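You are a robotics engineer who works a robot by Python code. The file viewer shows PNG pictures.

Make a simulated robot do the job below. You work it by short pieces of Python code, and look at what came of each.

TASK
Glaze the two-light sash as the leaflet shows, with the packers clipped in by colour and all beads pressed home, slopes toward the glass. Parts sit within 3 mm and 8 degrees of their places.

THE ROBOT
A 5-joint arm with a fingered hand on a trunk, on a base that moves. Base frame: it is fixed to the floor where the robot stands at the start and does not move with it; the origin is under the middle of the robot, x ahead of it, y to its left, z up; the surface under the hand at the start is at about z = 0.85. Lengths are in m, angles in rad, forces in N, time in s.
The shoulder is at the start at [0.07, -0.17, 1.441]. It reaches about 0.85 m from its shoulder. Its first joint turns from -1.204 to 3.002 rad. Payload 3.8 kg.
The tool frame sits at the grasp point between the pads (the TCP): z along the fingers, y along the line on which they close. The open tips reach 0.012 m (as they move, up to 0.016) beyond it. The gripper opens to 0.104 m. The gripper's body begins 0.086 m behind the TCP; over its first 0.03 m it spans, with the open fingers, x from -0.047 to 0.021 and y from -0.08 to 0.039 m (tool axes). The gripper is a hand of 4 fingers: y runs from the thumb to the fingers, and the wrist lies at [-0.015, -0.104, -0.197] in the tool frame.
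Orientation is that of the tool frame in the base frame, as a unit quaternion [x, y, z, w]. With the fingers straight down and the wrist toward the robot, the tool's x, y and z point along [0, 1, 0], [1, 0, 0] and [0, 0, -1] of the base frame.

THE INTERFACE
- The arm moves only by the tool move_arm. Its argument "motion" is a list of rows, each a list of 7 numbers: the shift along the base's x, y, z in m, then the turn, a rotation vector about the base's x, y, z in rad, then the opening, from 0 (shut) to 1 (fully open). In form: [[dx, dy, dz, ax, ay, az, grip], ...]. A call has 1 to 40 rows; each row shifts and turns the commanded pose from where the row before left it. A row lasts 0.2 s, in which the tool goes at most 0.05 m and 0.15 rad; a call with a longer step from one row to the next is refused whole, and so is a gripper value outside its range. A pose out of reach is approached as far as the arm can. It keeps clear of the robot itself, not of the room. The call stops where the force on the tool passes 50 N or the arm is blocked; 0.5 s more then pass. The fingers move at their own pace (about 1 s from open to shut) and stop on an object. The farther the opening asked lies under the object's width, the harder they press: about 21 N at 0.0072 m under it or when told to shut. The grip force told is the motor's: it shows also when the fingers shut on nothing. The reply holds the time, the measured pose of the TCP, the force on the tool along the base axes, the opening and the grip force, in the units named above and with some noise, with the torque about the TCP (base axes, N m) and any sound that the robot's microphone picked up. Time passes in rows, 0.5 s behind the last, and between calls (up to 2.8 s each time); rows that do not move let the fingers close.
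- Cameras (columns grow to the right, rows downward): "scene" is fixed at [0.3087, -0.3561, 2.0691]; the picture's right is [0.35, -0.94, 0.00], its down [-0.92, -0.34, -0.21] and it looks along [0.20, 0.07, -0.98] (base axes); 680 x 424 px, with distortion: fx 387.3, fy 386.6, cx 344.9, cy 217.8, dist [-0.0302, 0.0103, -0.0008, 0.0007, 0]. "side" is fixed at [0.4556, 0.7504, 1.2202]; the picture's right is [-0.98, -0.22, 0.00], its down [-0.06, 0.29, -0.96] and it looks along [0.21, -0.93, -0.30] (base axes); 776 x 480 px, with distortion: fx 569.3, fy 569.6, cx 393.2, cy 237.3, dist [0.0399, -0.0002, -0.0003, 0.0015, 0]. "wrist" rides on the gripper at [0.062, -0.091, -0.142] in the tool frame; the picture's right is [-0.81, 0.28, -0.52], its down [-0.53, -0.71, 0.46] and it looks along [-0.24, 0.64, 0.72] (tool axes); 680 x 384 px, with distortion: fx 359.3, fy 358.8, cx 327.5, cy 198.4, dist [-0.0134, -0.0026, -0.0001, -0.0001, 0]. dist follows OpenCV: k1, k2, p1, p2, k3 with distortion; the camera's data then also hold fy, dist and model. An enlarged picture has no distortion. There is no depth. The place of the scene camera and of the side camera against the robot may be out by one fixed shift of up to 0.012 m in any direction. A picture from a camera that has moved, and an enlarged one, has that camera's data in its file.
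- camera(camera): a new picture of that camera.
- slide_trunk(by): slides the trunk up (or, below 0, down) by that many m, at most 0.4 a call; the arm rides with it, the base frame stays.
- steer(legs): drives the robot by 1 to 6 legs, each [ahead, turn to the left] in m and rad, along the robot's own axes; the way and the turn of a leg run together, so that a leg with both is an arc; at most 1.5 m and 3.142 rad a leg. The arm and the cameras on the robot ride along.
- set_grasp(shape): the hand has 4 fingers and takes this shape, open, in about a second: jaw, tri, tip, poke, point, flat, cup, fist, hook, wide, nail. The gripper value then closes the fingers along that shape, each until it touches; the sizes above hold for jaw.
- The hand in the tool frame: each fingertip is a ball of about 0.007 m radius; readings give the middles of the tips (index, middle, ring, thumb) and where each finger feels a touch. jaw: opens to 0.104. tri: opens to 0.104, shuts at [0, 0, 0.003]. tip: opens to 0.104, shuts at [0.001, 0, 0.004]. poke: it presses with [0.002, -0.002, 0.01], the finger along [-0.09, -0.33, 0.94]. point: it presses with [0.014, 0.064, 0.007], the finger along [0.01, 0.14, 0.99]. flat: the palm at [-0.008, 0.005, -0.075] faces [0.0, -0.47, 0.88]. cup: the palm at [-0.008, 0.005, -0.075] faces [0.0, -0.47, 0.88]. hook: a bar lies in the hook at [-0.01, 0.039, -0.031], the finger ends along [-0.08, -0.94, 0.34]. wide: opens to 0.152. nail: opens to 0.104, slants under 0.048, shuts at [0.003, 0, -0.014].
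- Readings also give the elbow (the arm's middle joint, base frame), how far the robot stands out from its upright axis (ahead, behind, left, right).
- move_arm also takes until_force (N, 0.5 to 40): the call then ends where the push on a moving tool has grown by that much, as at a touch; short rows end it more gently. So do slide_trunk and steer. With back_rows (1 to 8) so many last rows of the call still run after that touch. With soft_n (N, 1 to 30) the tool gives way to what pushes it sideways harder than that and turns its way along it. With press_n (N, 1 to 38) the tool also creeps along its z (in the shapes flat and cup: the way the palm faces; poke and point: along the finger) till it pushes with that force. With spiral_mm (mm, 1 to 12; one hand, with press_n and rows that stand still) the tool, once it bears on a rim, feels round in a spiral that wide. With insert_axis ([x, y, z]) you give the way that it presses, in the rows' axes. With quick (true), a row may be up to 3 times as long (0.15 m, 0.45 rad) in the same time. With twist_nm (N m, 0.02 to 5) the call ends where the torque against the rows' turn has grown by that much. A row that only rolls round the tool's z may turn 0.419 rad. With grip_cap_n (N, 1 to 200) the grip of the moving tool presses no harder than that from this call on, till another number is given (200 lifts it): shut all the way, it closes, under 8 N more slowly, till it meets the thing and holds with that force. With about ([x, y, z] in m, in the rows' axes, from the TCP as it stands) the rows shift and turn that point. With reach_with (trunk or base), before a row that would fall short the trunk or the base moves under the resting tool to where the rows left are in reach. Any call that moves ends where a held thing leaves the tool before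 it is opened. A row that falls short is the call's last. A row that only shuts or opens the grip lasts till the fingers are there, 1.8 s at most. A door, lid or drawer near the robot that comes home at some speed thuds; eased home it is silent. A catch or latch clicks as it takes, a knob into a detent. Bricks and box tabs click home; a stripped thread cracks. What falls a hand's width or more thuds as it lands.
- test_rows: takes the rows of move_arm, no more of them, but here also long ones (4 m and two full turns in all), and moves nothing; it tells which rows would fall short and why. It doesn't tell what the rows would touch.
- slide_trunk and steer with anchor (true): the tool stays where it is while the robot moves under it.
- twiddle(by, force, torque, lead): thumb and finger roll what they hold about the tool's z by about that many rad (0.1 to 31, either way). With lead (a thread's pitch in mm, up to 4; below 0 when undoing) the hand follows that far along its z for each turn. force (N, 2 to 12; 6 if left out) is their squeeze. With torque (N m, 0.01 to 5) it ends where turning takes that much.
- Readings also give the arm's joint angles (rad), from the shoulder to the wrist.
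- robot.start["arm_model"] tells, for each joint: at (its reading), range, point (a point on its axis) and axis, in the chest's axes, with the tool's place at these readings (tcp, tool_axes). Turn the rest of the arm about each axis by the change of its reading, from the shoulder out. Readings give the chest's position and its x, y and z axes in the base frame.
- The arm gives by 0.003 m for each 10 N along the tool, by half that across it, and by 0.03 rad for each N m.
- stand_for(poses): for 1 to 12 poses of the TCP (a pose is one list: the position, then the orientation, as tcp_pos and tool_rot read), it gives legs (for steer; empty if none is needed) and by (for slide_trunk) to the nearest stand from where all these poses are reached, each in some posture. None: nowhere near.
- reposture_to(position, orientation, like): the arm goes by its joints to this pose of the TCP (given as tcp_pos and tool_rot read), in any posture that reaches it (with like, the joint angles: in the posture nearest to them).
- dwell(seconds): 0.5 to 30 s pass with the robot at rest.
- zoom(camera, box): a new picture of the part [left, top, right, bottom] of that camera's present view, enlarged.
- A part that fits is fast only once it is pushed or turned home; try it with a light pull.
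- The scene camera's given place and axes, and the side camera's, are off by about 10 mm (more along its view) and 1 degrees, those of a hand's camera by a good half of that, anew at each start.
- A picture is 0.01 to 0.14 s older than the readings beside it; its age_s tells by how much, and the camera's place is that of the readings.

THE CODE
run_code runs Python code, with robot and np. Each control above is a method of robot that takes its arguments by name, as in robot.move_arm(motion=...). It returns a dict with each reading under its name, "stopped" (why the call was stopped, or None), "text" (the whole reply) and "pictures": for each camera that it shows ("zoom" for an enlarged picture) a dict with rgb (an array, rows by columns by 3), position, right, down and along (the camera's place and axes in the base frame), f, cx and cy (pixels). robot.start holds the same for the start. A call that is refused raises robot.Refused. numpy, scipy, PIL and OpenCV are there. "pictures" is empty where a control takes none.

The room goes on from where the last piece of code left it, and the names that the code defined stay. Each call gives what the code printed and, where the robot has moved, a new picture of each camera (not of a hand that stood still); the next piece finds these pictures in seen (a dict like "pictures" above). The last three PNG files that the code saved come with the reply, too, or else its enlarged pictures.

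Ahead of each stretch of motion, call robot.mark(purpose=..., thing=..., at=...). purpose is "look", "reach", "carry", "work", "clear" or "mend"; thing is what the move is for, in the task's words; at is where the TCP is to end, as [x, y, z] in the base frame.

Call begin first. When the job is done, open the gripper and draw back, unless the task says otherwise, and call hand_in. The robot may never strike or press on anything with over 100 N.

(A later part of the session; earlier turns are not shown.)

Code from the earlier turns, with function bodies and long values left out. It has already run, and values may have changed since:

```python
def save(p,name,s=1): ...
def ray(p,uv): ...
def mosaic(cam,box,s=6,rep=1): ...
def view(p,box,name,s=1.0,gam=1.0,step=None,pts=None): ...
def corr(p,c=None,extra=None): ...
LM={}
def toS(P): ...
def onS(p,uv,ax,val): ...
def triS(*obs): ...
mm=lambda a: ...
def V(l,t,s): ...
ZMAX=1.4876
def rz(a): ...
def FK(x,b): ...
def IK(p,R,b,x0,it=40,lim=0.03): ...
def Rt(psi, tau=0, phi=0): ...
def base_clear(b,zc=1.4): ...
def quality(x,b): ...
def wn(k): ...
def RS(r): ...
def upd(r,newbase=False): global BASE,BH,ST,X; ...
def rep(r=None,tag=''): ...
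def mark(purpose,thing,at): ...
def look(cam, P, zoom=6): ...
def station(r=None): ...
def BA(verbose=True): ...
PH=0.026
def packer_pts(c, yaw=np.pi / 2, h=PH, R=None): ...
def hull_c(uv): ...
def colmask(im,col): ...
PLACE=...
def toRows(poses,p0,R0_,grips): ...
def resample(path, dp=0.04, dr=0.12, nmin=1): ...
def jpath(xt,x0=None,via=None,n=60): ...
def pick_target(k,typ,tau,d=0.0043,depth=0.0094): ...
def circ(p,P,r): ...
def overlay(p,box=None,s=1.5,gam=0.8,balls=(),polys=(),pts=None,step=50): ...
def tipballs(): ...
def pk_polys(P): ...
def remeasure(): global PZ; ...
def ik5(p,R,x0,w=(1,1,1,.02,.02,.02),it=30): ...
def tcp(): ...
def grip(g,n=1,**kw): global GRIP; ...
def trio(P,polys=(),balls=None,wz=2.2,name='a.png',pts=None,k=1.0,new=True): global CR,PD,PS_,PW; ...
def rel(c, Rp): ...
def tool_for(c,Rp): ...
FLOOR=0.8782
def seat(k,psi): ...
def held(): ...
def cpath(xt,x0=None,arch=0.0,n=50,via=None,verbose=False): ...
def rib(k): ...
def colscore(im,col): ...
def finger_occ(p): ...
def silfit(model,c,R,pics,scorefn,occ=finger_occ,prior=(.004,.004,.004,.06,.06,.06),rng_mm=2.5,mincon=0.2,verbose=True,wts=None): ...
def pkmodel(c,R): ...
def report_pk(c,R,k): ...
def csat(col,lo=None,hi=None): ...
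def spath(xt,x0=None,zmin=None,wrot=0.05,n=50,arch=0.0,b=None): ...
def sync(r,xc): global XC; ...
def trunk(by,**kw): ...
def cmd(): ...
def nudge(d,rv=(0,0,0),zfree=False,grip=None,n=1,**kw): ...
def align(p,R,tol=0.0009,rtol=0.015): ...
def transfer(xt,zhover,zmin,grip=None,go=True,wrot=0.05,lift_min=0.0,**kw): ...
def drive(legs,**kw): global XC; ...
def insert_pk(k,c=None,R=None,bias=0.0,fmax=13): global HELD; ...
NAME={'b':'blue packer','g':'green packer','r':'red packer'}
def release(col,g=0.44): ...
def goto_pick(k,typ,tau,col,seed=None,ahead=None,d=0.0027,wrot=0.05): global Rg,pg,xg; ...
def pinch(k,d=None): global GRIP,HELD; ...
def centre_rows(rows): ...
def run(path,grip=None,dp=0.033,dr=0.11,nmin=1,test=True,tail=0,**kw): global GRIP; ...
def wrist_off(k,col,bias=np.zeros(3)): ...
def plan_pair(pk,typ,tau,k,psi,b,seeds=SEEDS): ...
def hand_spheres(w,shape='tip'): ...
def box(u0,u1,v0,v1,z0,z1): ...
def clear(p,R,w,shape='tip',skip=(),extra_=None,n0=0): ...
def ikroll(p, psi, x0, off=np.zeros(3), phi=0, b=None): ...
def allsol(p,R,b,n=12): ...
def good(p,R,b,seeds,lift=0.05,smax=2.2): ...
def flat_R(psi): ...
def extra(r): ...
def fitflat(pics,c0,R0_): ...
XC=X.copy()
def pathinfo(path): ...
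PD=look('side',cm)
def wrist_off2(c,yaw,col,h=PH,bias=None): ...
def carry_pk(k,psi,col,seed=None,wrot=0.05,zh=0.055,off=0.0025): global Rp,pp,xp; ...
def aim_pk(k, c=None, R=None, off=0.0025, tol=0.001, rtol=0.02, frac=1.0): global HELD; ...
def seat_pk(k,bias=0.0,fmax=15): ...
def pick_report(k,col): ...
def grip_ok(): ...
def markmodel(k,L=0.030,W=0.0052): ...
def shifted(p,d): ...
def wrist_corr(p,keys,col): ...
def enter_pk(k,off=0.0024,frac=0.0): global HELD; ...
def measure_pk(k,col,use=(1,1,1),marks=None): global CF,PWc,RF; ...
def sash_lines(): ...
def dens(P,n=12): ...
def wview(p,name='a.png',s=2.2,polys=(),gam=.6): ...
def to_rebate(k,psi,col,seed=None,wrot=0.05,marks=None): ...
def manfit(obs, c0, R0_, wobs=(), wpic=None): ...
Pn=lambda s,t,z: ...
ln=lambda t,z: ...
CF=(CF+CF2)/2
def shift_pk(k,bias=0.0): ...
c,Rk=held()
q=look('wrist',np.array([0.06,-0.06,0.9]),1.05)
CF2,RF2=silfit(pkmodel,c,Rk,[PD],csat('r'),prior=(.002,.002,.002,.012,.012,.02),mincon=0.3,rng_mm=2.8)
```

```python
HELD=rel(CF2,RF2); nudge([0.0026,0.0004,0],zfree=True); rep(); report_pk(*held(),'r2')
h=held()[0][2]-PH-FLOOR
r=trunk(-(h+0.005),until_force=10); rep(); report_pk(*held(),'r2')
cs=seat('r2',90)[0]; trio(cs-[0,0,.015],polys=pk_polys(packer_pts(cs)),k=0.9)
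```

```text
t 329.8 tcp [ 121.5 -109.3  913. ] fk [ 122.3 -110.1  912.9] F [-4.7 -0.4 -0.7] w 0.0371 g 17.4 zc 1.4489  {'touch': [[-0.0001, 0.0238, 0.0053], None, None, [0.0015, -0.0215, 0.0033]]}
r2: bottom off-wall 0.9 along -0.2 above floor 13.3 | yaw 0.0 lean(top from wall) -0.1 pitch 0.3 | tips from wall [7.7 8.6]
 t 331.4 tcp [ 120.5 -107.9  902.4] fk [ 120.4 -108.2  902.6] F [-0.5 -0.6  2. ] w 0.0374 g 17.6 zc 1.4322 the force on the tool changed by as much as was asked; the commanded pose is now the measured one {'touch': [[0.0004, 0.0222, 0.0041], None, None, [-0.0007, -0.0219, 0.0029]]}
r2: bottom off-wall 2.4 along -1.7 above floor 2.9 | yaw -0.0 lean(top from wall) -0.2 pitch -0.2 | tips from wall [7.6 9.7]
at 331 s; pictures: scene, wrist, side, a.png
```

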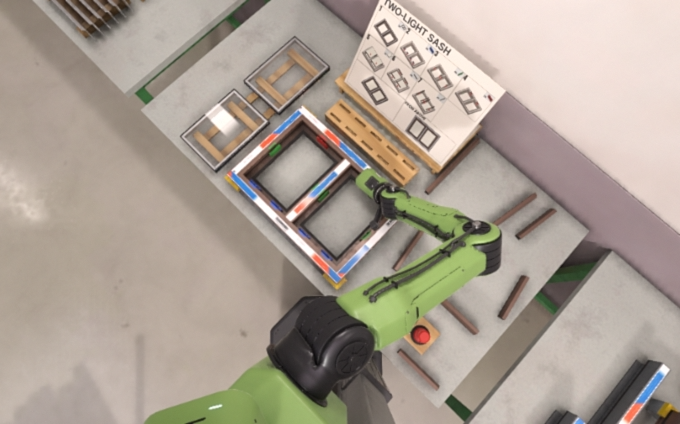

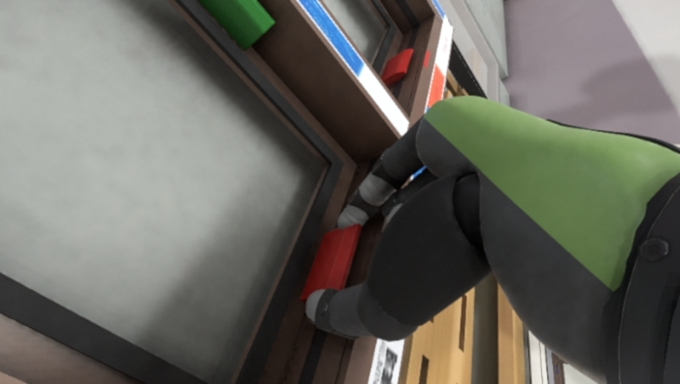

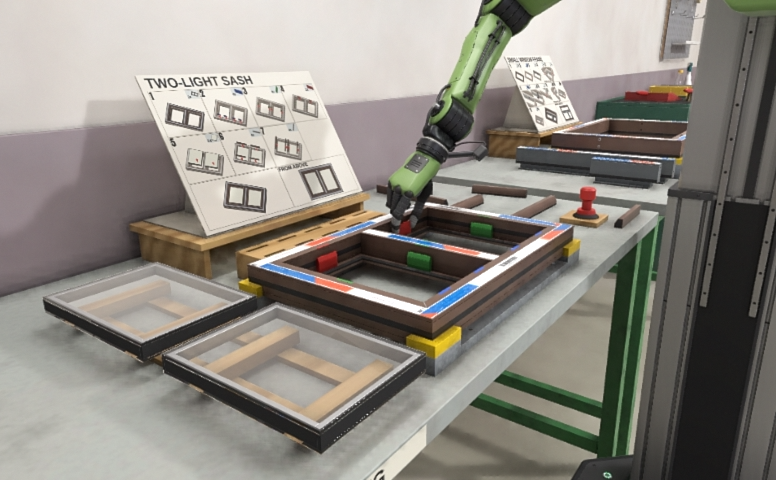

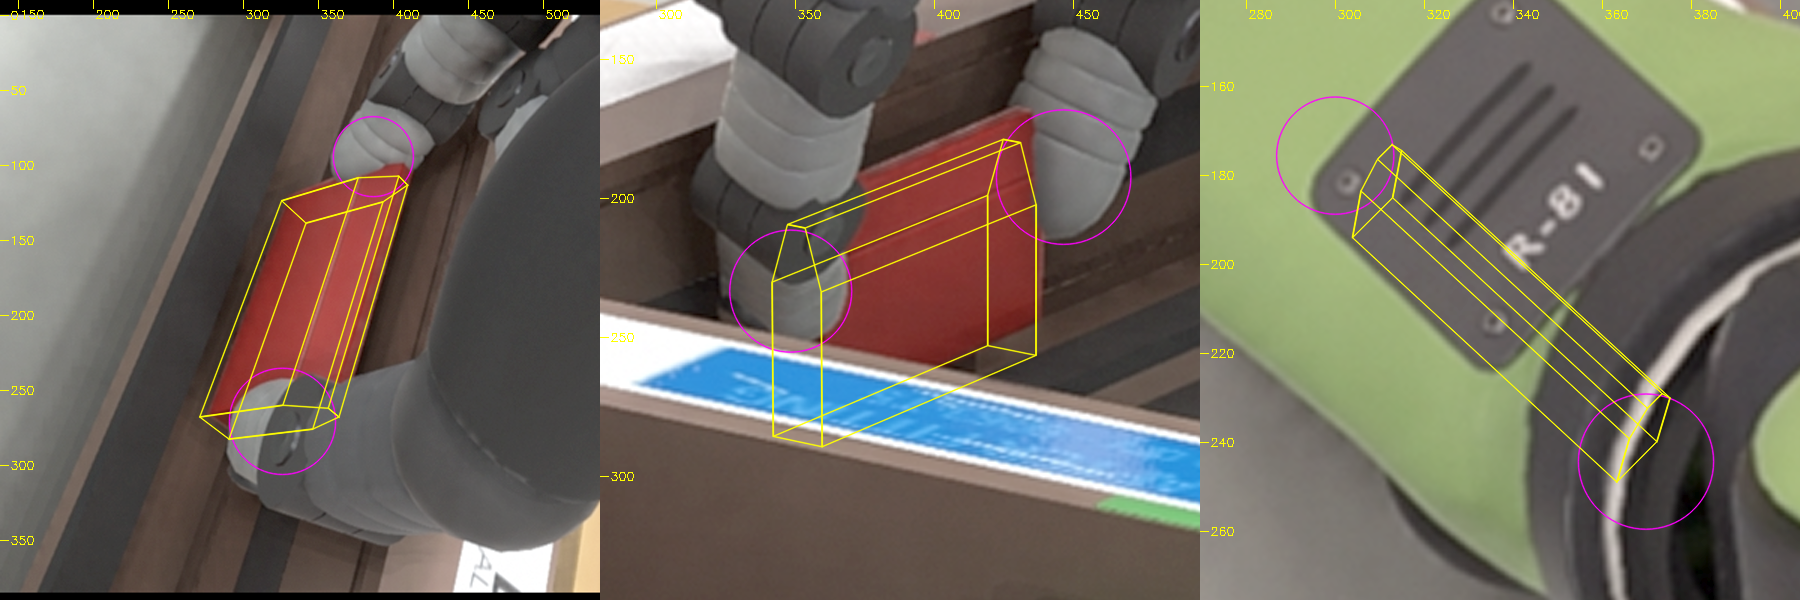

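```python
r=grip(0.45); rep()
trio(cs-[0,0,.015],polys=pk_polys(packer_pts(cs)),k=0.9)
```

```text
t 332.4 tcp [ 121.  -107.8  902.2] fk [ 122.1 -109.1  902.1] F [-0.8 -0.2  0.3] w 0.0474 g 0.0 zc 1.4326  {'touch': [[-0.0053, 0.0318, 0.0113], None, None, None]}
at 332 s; pictures: scene, wrist, side, a.png
```

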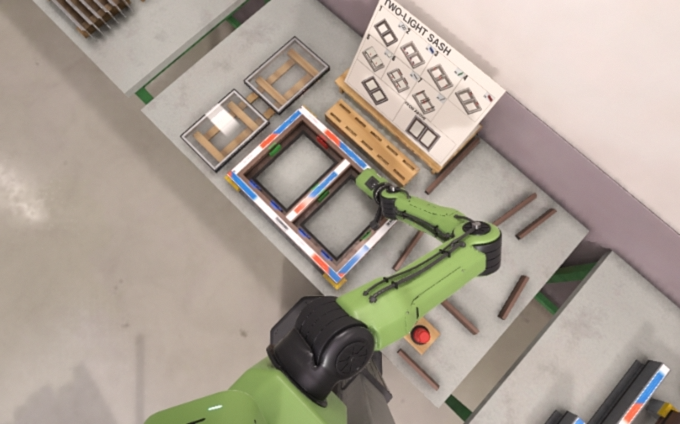

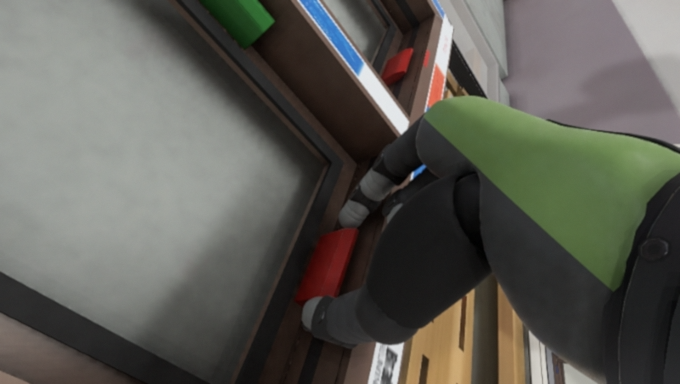

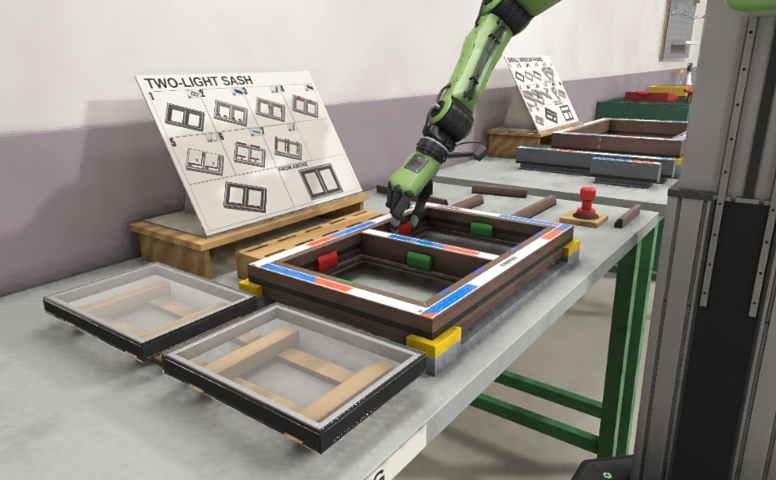

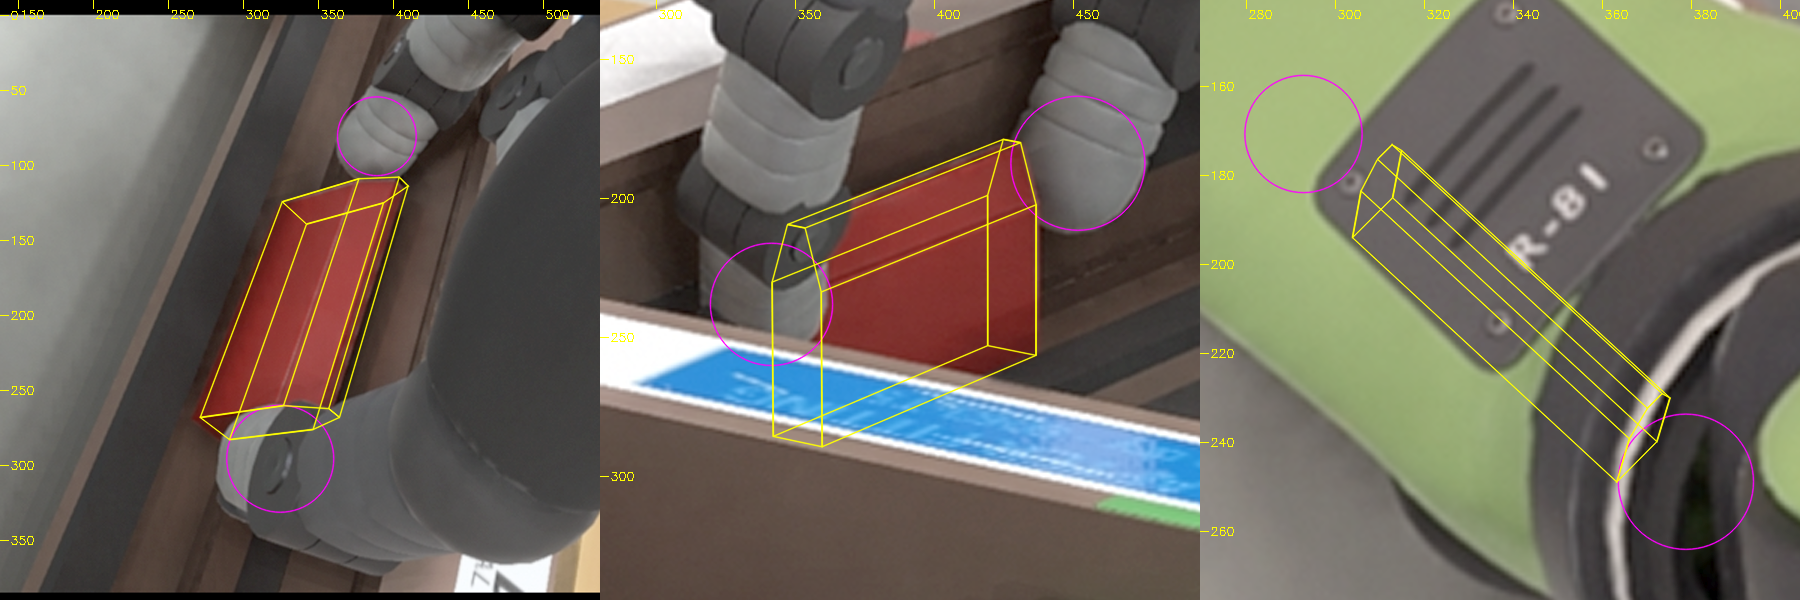

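```python
mark('work','red packer',tcp()-[0,0,0.007])
trunk(-0.0055); rep()
r=grip(0.31); rep()
if 'snap' not in r['text']:
    r=trunk(-0.005,until_force=12); rep()
trio(cs-[0,0,.015],polys=pk_polys(packer_pts(cs)),k=0.9)
```

```text
t 333.1 tcp [ 120.5 -108.5  898.4] fk [ 121.4 -108.7  897.8] F [-3.  -0.3  0. ] w 0.0487 g 0.1 zc 1.433  {'touch': [[-0.0044, 0.0326, 0.0109], None, None, [-0.0049, -0.0337, 0.0092]]}
 t 333.8 tcp [ 120.6 -108.4  898.2] fk [ 121.4 -108.7  897.6] F [-2.6  1.3  0.5] w 0.0422 g 15.1 zc 1.4329  {'touch': [[-0.0028, 0.0265, 0.009], None, None, [-0.0022, -0.0279, 0.0073]]}
   >> heard: snap
 t 335.0 tcp [ 120.8 -107.6  896.6] fk [ 121.4 -106.9  896.3] F [-1.6 -2.8  5.5] w 0.0371 g 18.4 zc 1.4265 the force on the tool changed by as much as was asked; the commanded pose is now the measured one {'touch': [[-0.0005, 0.0217, 0.0041], None, None, [0.0001, -0.0235, 0.0036]], 'heard': 'snap'}
at 335 s; pictures: scene, wrist, side, a.png
```

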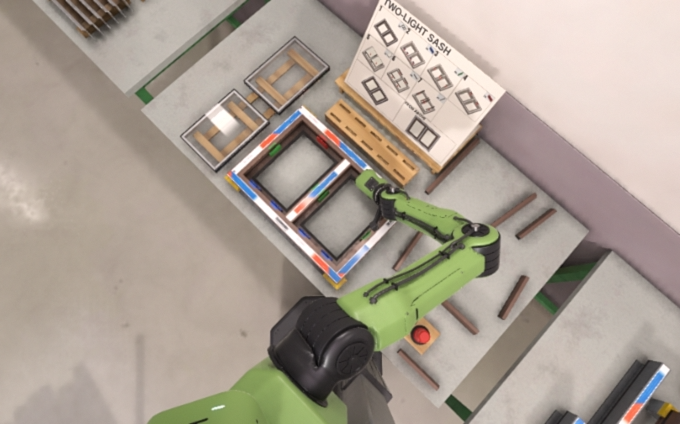

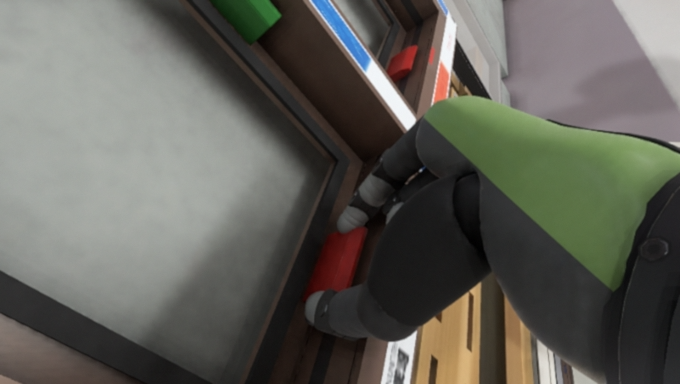

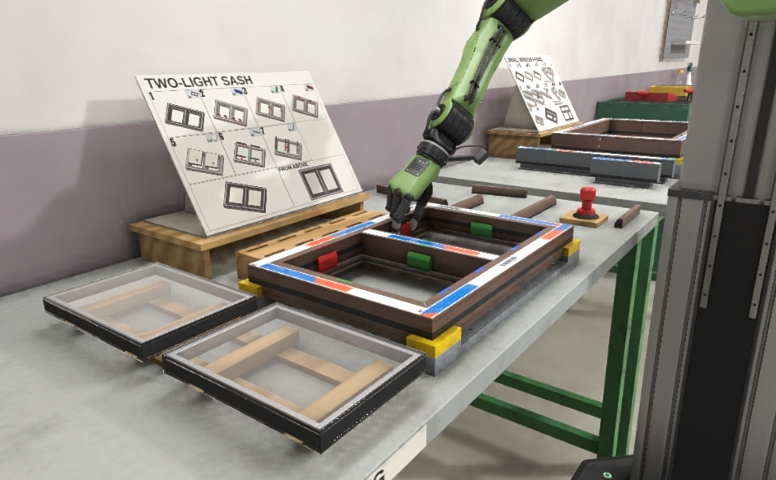

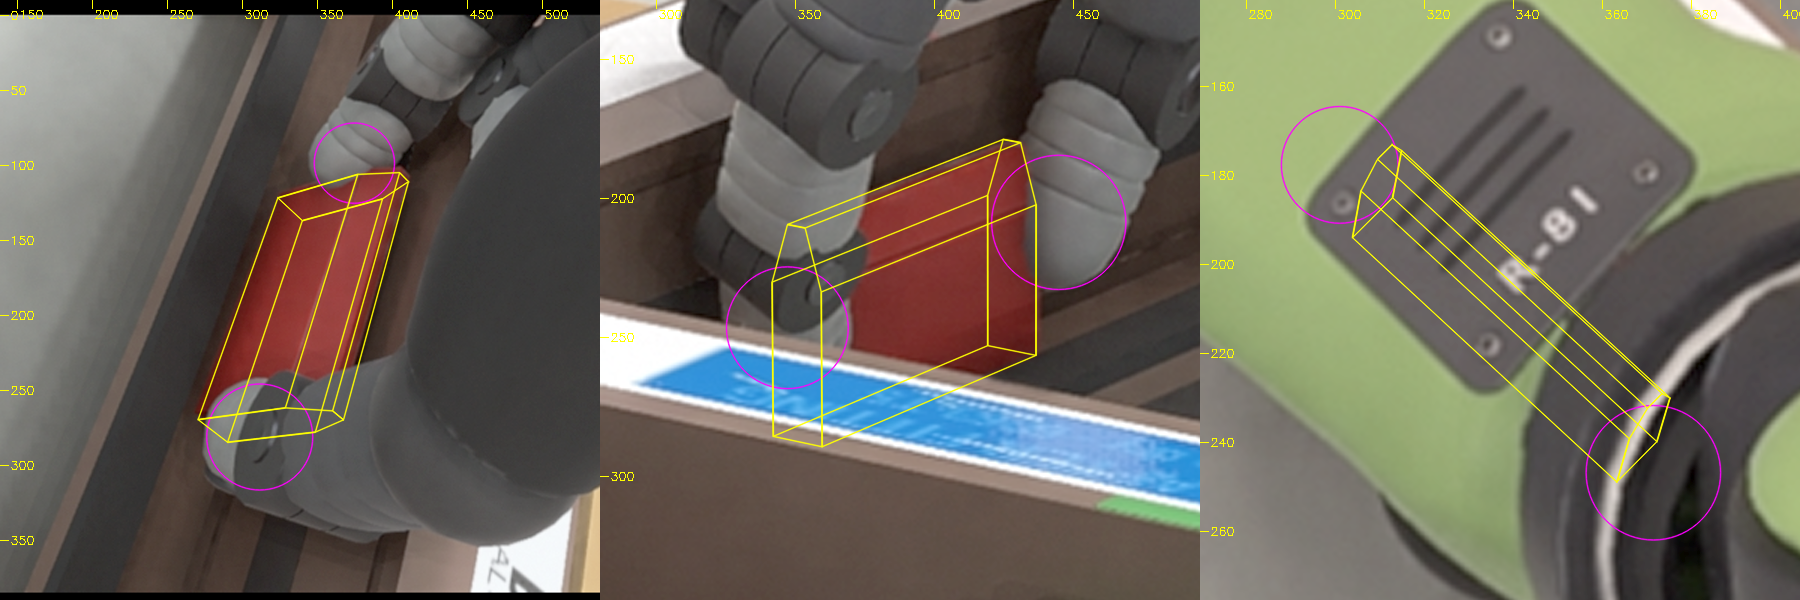

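```python
cup=toS(LM['cup']); print(mm(cup))
p1=look('side',cup-[0,0,.03]); p2=look('scene',cup-[0,0,.03]); save(np.hstack([view(p1,[230,60,550,420],None,2.2,.7,50),view(p2,[200,30,480,390],None,2.2,.7,50)]),'a.png')
print({k:mm(toS(v)) for k,v in LM.items() if k.startswith('p')})
p3=look('scene',[0.36,0.1,1.0],4); save(view(p3,[0,0,680,424],None,2.2,1),'b.png')
p4=look('side',[0.36,0.12,1.02],4); save(view(p4,[0,0,776,480],None,2,1),'c.png')
```

```text
[ -98.  -521.9  928.9]
{'pA_FL': array([334.9, 456.2, 900.1]), 'pA_FR': array([335.2, 285.1, 900.1]), 'pA_NL': array([ 95.7, 455.3, 900.2]), 'pB_FL': array([ 54.8, 456.3, 900.2]), 'pB_FR': array([ 55.2, 284.9, 900.1]), 'pB_NL': array([-185.6,  455.7,  900.2]), 'pB_NR': array([-184.9,  284.9,  900. ])}
at 335 s; pictures: a.png, b.png, c.png
```

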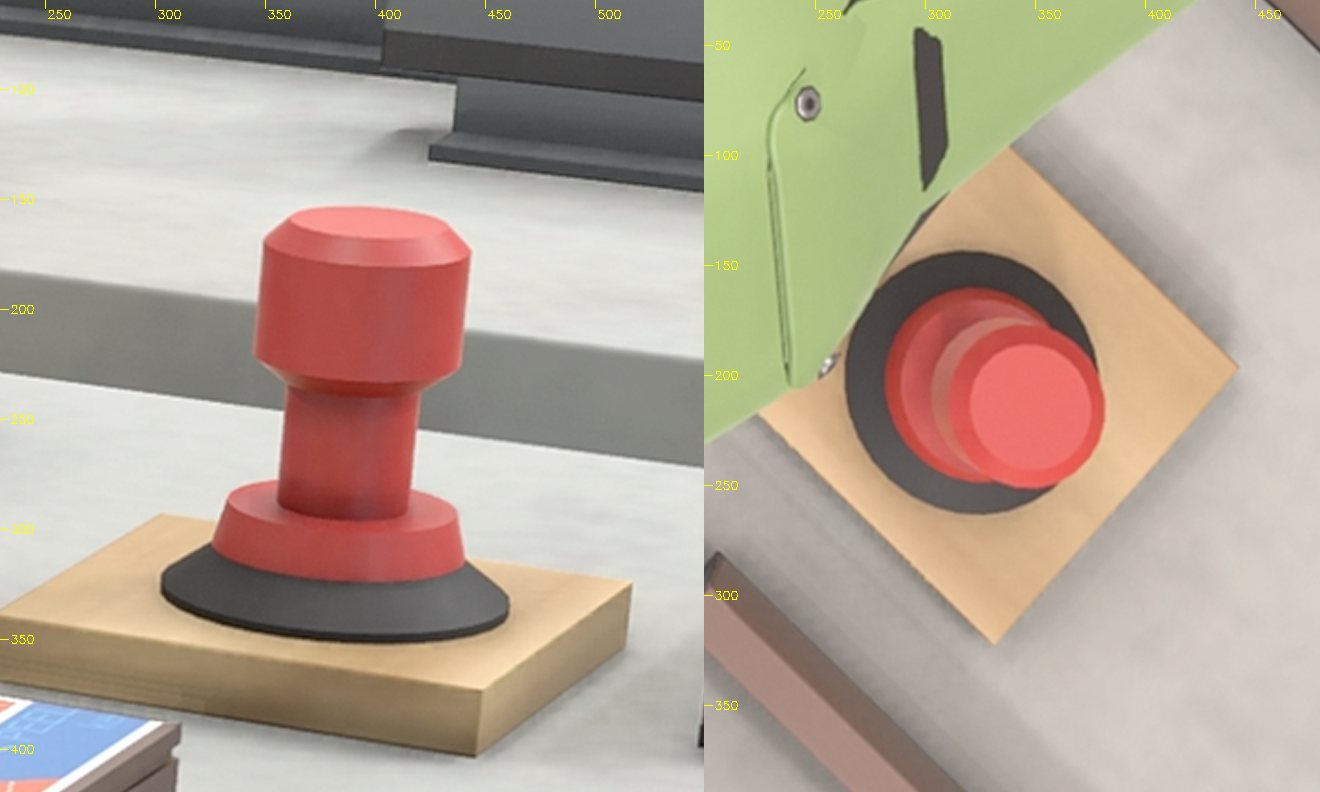

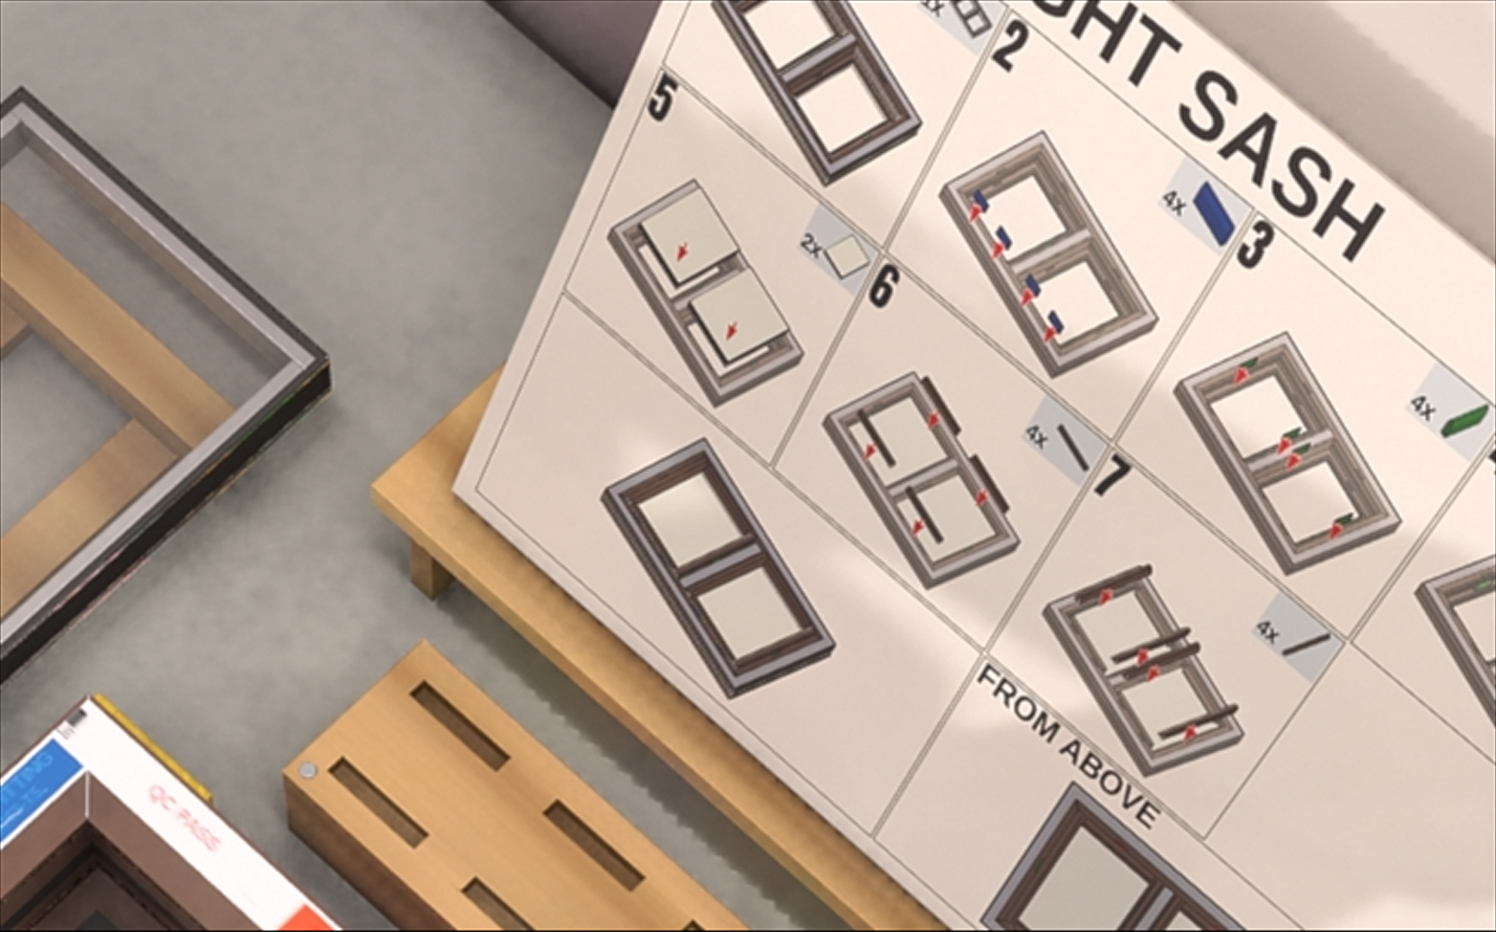

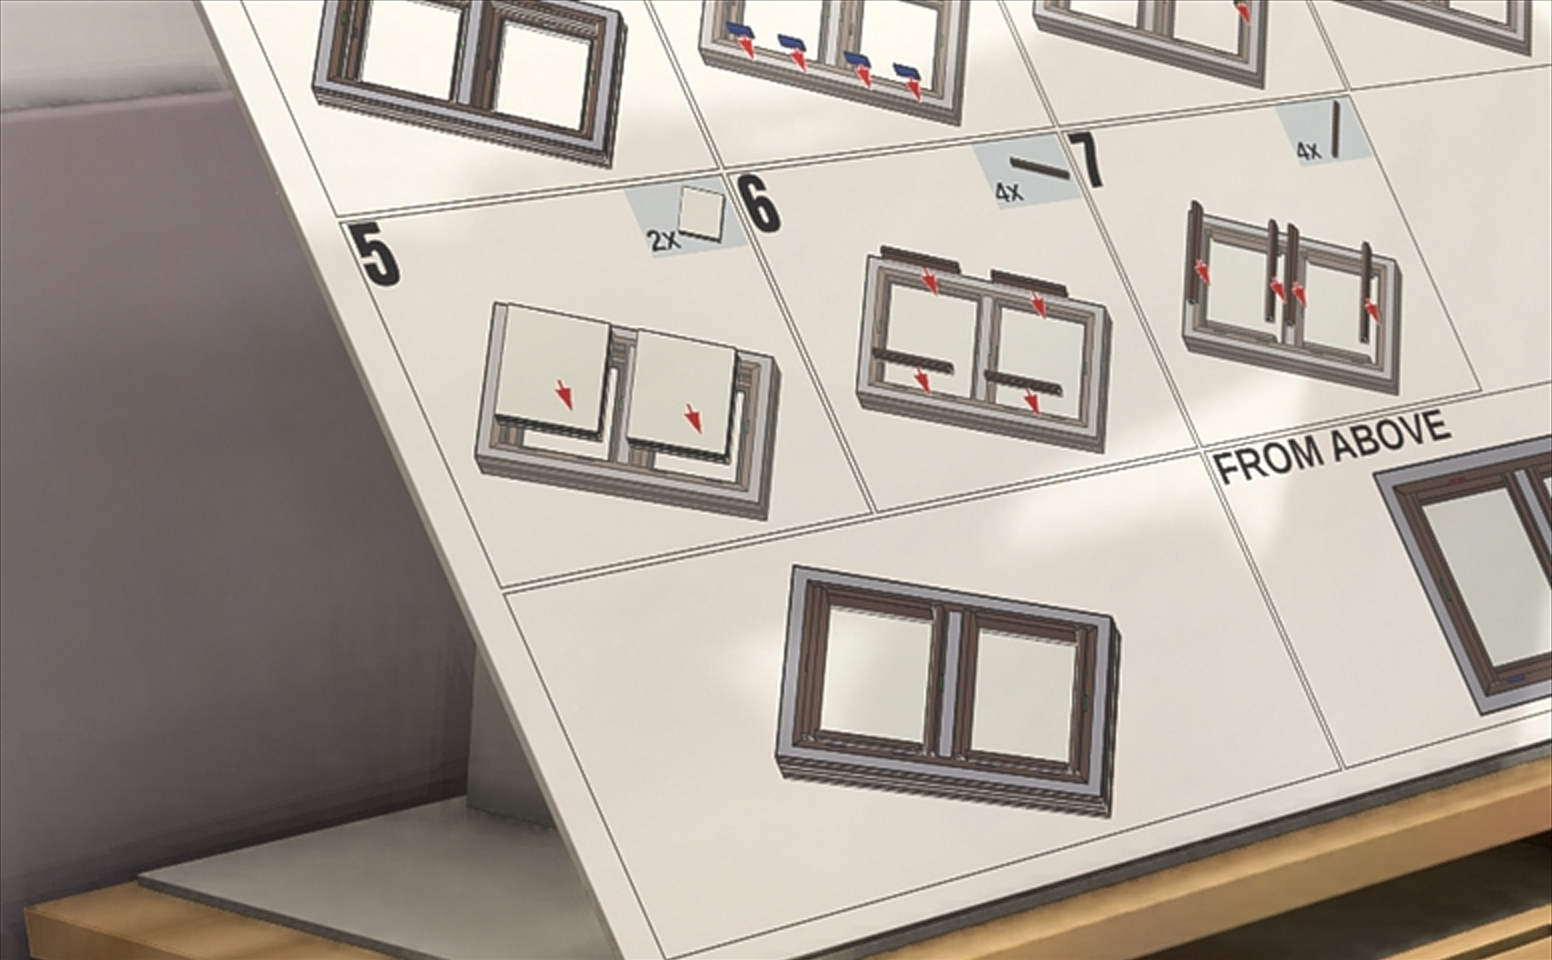

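```python
pc=np.array([-0.098,-0.522,0.8945])
for psi in range(-180,180,30):
    s=allsol(pc,Rt(psi),BASE,n=14)
    print(psi,s)
```

```text
-180 [array([ 2.795 ,  0.6759,  1.5072,  1.9095, -1.7843,  0.7019])]
-150 [array([ 2.745 ,  0.5491,  1.3783,  1.7946, -2.2151,  0.642 ])]
-120 []
-90 []
-60 []
-30 []
0 []
30 []
60 []
90 [array([-0.9237,  0.2738,  0.7699,  0.7995,  0.2746,  1.5829])]
120 []
150 []
at 335 s; pictures: none, as the robot has not moved
```

```python
import time; t0=time.time()
MAP={}
SDS=[np.array(s) for s in([-0.9,1.5,1.5,0,1.5,1.35],[-0.9,1.9,1.2,0.9,0.5,1.2],[-0.84,0.73,2.2,-1.76,1.93,1.4],[0.3,0.05,1.0,-0.6,0,1.35],[-0.3,0.6,1.5,0.,0.,1.4])]
b0=(0,0,0)
for xr in np.arange(0.15,0.76,0.1):
  for yr in np.arange(-0.65,0.16,0.1):
    row=[]
    for ps in range(-90,121,30):
        best=None
        for s in SDS:
            x,e=IK(np.array([xr,yr,0.8945]),Rt(ps),b0,s,18,0.06)
            if e<3e-4 and 1.1<x[5]<ZMAX-0.03 and x[2]>0.35: best=x;break
        MAP[(round(xr,2),round(yr,2),ps)]=best
        row.append('   .   ' if best is None else f'{best[5]:.2f}{"o" if best[1]>0.55 else "d"}{min(quality(best,b0)[1],9):.0f} ')
    if any('.   ' not in r for r in row): print(f'x{xr:.2f} y{yr:+.2f}',' '.join(row))
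    if time.time()-t0>100: break
print(time.time()-t0)
```

```text
x0.15 y-0.65    .       .       .    1.40o1  1.33o1     .       .       .   
x0.15 y-0.45 1.41o1     .       .       .       .       .       .       .   
x0.25 y-0.65    .       .    1.39o1  1.36o1  1.30o1     .       .       .   
x0.25 y-0.55    .       .    1.44o1  1.41o1  1.37o1     .       .       .   
x0.25 y-0.45 1.42o1  1.40o1     .    1.43o1  1.40o1     .       .       .   
x0.25 y-0.35    .       .       .    1.40o1  1.38o1     .       .       .   
x0.25 y-0.25    .       .       .       .    1.31o1     .       .       .   
x0.35 y-0.65    .       .    1.33o1  1.29o1  1.22o2     .       .       .   
x0.35 y-0.55    .       .    1.35o1  1.35o1  1.31o1  1.26o1     .       .   
x0.35 y-0.45 1.37o2  1.43o1  1.33o1  1.35o1  1.34o1  1.31o1     .       .   
x0.35 y-0.35    .    1.28o2  1.44d2  1.30o1  1.32o1  1.31o1     .       .   
x0.35 y-0.25    .       .       .       .    1.25o1  1.26o1  1.24o1  1.23o2 
x0.45 y-0.65 1.40o2     .       .    1.20o2     .       .       .       .   
x0.45 y-0.55 1.37o2     .       .    1.27o1  1.21o1  1.11o4     .       .   
x0.45 y-0.45    .    1.39o2     .    1.28o1  1.25o1  1.20o2  1.16o2     .   
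x0.45 y-0.35    .       .       .    1.25o1  1.24o1  1.20o1  1.16o2  1.17o2 
x0.45 y-0.25    .       .       .       .    1.17o2  1.12o3     .       .   
x0.55 y-0.55    .    1.41o2     .    1.16o2     .       .       .       .   
x0.55 y-0.45    .    1.26d4     .    1.20o1  1.10o2     .       .       .   
x0.55 y-0.35    .       .    1.44d3  1.20o1     .       .       .       .   
x0.65 y-0.35    .       .    1.31d5     .       .       .       .       .   
x0.65 y+0.05    .       .       .       .    1.33d4     .       .       .   
15.194284200668335
at 335 s; pictures: none, as the robot has not moved
```

```python
for vb in(-0.39,-0.32,-0.25,-0.18):
    for th in(10,20,30,40,50):
        b=np.array([BASE[0],vb,np.radians(th)]); out=[]
        for pr in(0,15,30,45):
            x=good(pc,Rt(th+pr),b,SDS[:3],lift=0.07)
            if x is not None: out.append(f'psi_r{pr}:{x.round(2).tolist()} q{quality(x,b)[1]:.1f} c{base_clear(b,x[5]):.3f}')
        if out: print(vb,th,((pc[:2]-b[:2])@rz(b[2])[:2,:2]).round(2),*out,sep='\n    ')
```

```text
-0.39
    30
    [ 0.2  -0.27]
    psi_r15:[-1.06, 0.91, 2.28, -0.51, 0.69, 1.38] q1.3 c0.019
-0.32
    10
    [ 0.27 -0.25]
    psi_r30:[-1.02, 1.48, 2.41, -0.53, 1.04, 1.3] q1.3 c0.076
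    psi_r45:[-1.06, 1.62, 2.32, -0.31, 0.95, 1.31] q1.0 c0.076
-0.32
    20
    [ 0.22 -0.29]
    psi_r0:[-0.93, 0.73, 2.14, -0.57, 0.73, 1.41] q1.7 c0.076
    psi_r15:[-1.04, 1.02, 2.2, -0.45, 0.81, 1.38] q1.1 c0.076
-0.25
    10
    [ 0.26 -0.32]
    psi_r0:[-0.93, 1.0, 2.19, -0.62, 1.0, 1.38] q1.6 c0.136
    psi_r15:[-1.0, 1.2, 2.16, -0.42, 0.98, 1.37] q1.0 c0.136
    psi_r30:[-1.06, 1.36, 2.1, -0.22, 0.92, 1.37] q0.8 c0.136
-0.18
    10
    [ 0.24 -0.39]
    psi_r15:[-1.01, 1.19, 1.87, -0.13, 0.97, 1.41] q0.7 c0.199
    psi_r30:[-1.07, 1.34, 1.84, 0.05, 0.89, 1.4] q0.5 c0.197
at 335 s; pictures: none, as the robot has not moved
```

```python
def ring(c,r,z,R=np.eye(3),n=28):
    a=np.linspace(0,2*np.pi,n,endpoint=False); return np.c_[r*np.cos(a),r*np.sin(a),np.full(n,z)]@R.T+c
LP=[(0.0125,0),(0.0168,-0.0045),(0.0168,-0.0235),(0.011,-0.0285),(0.011,-0.047),(0.0188,-0.047),(0.0208,-0.055),(0.0282,-0.062),(0.0282,-0.0635)]
lif=lambda c,R=np.eye(3):[ring(c,r,z,R) for r,z in LP]
knob=lambda c,R:np.concatenate([ring(c,r,z,R,20) for r,z in LP[:3]])
p1=look('side',cup-[0,0,.03]); p2=look('scene',cup-[0,0,.03])
ctr=triS((p1,V(230,60,2.2)(365,222)),(p2,V(200,30,2.2)(1030-704,407)));print(ctr)
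ctr=np.array(ctr[0] if isinstance(ctr,tuple) else ctr).ravel()[:3]
save(np.hstack([overlay(p1,[270,120,500,390],3.3,polys=lif(ctr)),overlay(p2,[230,80,460,350],3.3,polys=lif(ctr))]),'a.png')
```

```text
(array([ -98.1, -520.2,  929.3]), 0.3)
at 335 s; pictures: a.png
```

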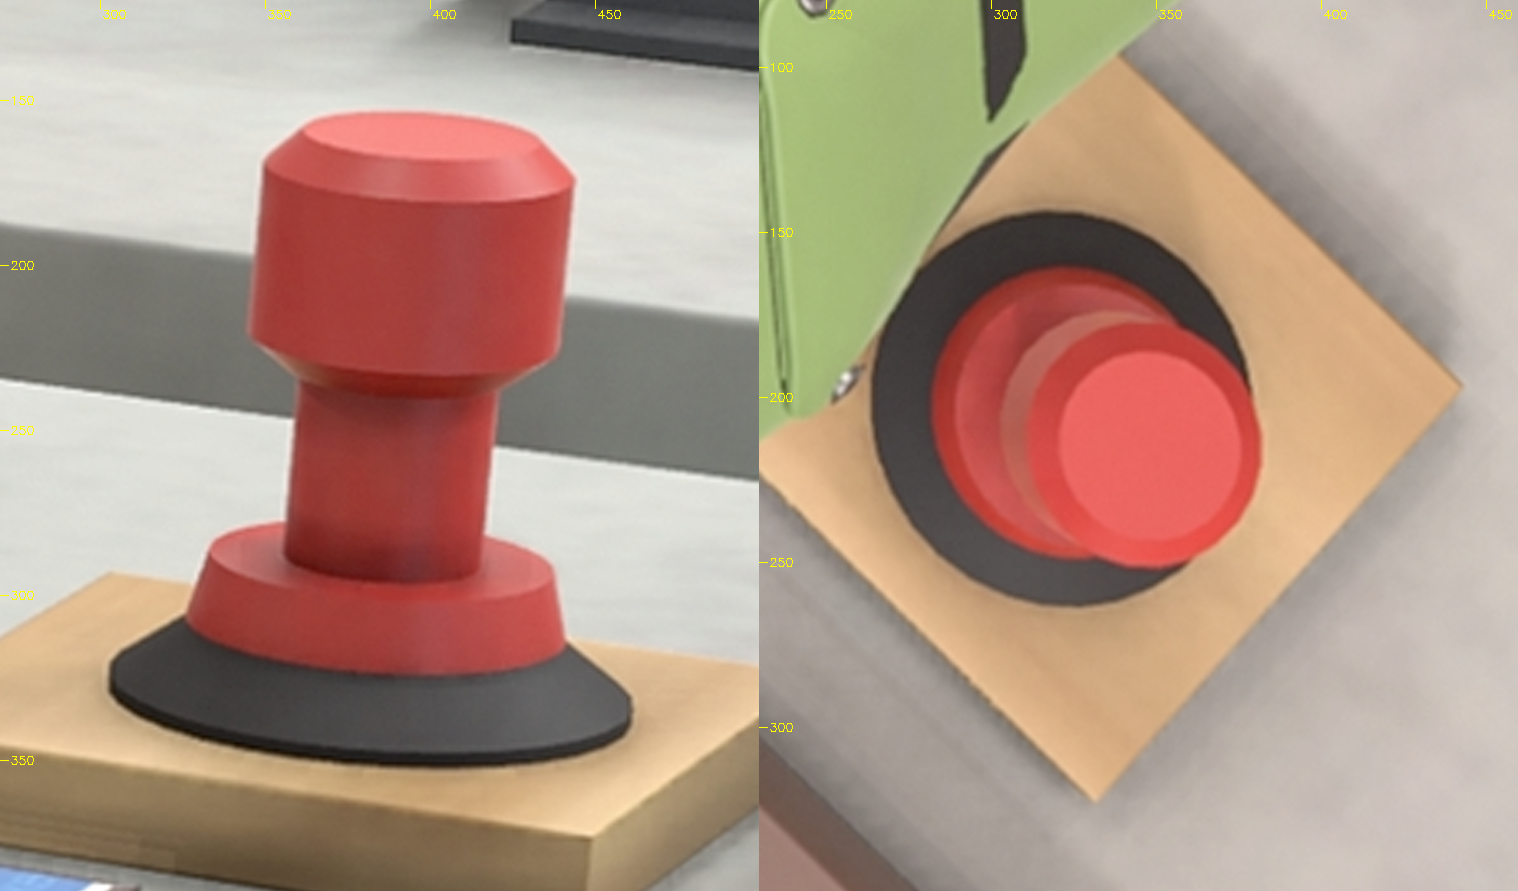

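```python
vs=V(270,120,3.3); vc=V(230,80,3.3)
o=triS((p1,vs(420,135)),(p2,vc(1150-759,445))); print(o); ctr=o[0]/1000
o2=triS((p1,vs(370,693)),(p2,vc(1061-759,409))); print(o2)
pos=toS(p1['position']); dv=ctr-pos; dv[2]=0; dv/=np.linalg.norm(dv)
def prof(px):
    r=ray(corr(p1) if False else p1,np.array(px)) if False else None
    a=onS(p1,px,2,0.80)[0]; d=a-pos; t=((ctr-pos)@dv)/(d@dv); P=pos+t*d; return np.linalg.norm((P-ctr)[:2]),P[2]-ctr[2]
for l,r in(((303,130),(538,143)),((264,161),(576,181)),((248,330),(559,352)),((298,378),(499,392)),((283,553),(483,565)),((209,550),(555,576)),((186,615),(567,645)),((110,672),(632,708)),((110,683),(632,718))):
    a,b=prof(vs(*l)),prof(vs(*r)); print(mm(np.array([(a[0]+b[0])/2,(a[1]+b[1])/2,a[0]-b[0]])))
```

```text
(array([ -98.3, -520.3,  929.4]), 0.0)
(array([ -98.6, -520.3,  863.4]), 0.0)
[12.8  1.8  1.6]
[17.  -2.3  1. ]
[ 17.  -22.5   0.8]
[ 11.  -27.8   0.8]
[ 11.  -48.8   0.3]
[ 19.  -49.3   0.6]
[ 21.  -57.4   0.3]
[ 28.8 -64.7   0.3]
[ 28.8 -66.    0.1]
at 335 s; pictures: none, as the robot has not moved
```

```python
LIF=np.array([-0.0984,-0.5203,0.8634])
LP=[(0.0128,0.0672),(0.017,0.0635),(0.017,0.0435),(0.011,0.0382),(0.011,0.0170),(0.019,0.0168),(0.021,0.0086),(0.0288,0.0013),(0.0288,0)]
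release('r',0.45); rep()
trunk(1.4845-XC[5]); rep()
mark('reach','suction lifter',LIF+[0,0,0.035])
r=robot.set_grasp(shape='tri'); upd(r); GRIP=1.0; print(r['fingertips'],r['gripper_width'])
r=drive([[-0.32-BASE[1],0],[0,np.radians(-71)]]); print(r['stands out'])
```

```text
t 336.3 tcp [ 121.7 -106.8  894.9] fk [ 121.2 -107.5  895.3] F [-0.9 -0.5 -0.2] w 0.0471 g 0.0 zc 1.4262  {'touch': [[-0.0047, 0.0315, 0.0116], None, None, [-0.0046, -0.0324, 0.0068]]}
 t 337.6 tcp [ 121.  -107.5  953.1] fk [ 121.8 -107.7  953.3] F [-0.4  0.2  0.4] w 0.0475 g 0.1 zc 1.4843  
[[0.008, 0.0578, 0.0031], [-0.0087, 0.0518, 0.0052], [-0.0254, -0.0069, -0.0562], [-0.0003, -0.0581, 0.0021]] 0.0951
base [-0.406  -0.3197] 17.63
 t 342.5 tcp [  20.5 -737.2  953.9] fk [  20.2 -736.8  954.1] F [-0.3  0.9 -0.1] w 0.0968 g 0.1 zc 1.4848  
[0.355, 0.272, 0.309, 0.558]
at 342 s; pictures: scene, wrist, side
```

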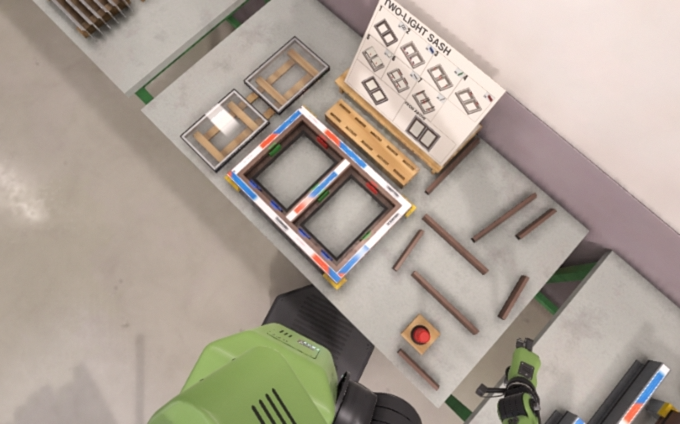

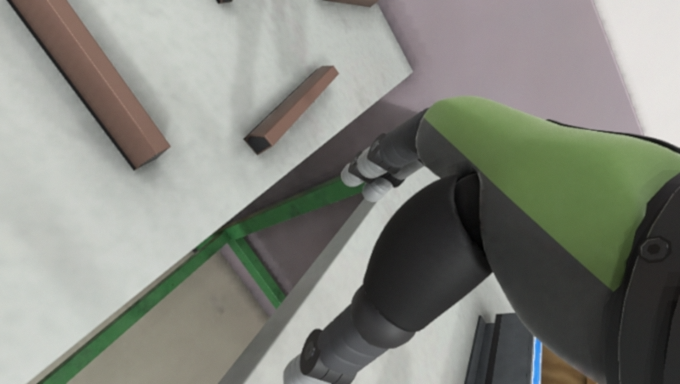

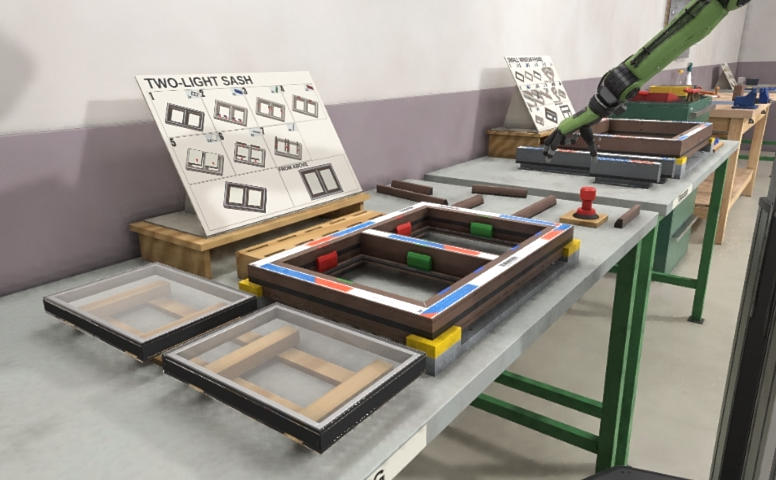

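```python
MS3=mosaic('scene',[370,120,600,410],6); MS4=mosaic('scene',[165,20,430,300],6); MD3=mosaic('side',[360,160,660,250],6); MD4=mosaic('side',[30,190,600,460],6)
pg=LIF+[0,0,0.0348]
for pr in(10,15,20,25,30):
    x=good(pg,Rt(np.degrees(BASE[2])+pr),BASE,SDS[:3],lift=0.07); print(pr,x,None if x is None else quality(x,BASE))
Rg=Rt(np.degrees(BASE[2])+17); xg=good(pg,Rg,BASE,SDS[:3],lift=0.07)
path=transfer(xg,0.06,0.953,grip=0.66,go=False)
print(mm(np.array([FK(x,BASE)[0] for x in path[::6]])))
```

```text
10 [-0.9999  1.0005  2.287  -0.5916  0.8572  1.3678] (np.float64(5.690122941469504), np.float64(1.444788746724314))
15 [-1.0259  1.0808  2.2798 -0.5315  0.8635  1.3644] (np.float64(5.2666837881226956), np.float64(1.273649067478287))
20 [-1.0481  1.1533  2.2675 -0.4695  0.8608  1.3623] (np.float64(5.006178169951014), np.float64(1.1436494760120997))
25 [-1.0678  1.2207  2.2524 -0.4074  0.852   1.3608] (np.float64(4.7758753211713785), np.float64(1.040711096501031))
30 None None
lift 0.0 {'zmin': 0.954, 'zmax': 1.019, 'end': [-98.4, -520.3, 1019.3], 'clear': 0.163, 'tilt': 16.1, 'jump': 0.015}
[[  20.2 -736.9  954. ]
 [   6.7 -710.1  958.1]
 [  -7.1 -683.   962.5]
 [ -21.3 -656.   967.8]
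 [ -35.6 -629.   974.3]
 [ -50.3 -602.2  982.4]
 [ -65.3 -575.8  992.2]
 [ -80.5 -549.7 1003.7]
 [ -95.9 -524.4 1017. ]]
at 360 s; pictures: 1167_zoom.png, 1168_zoom.png, 1169_zoom.png
```

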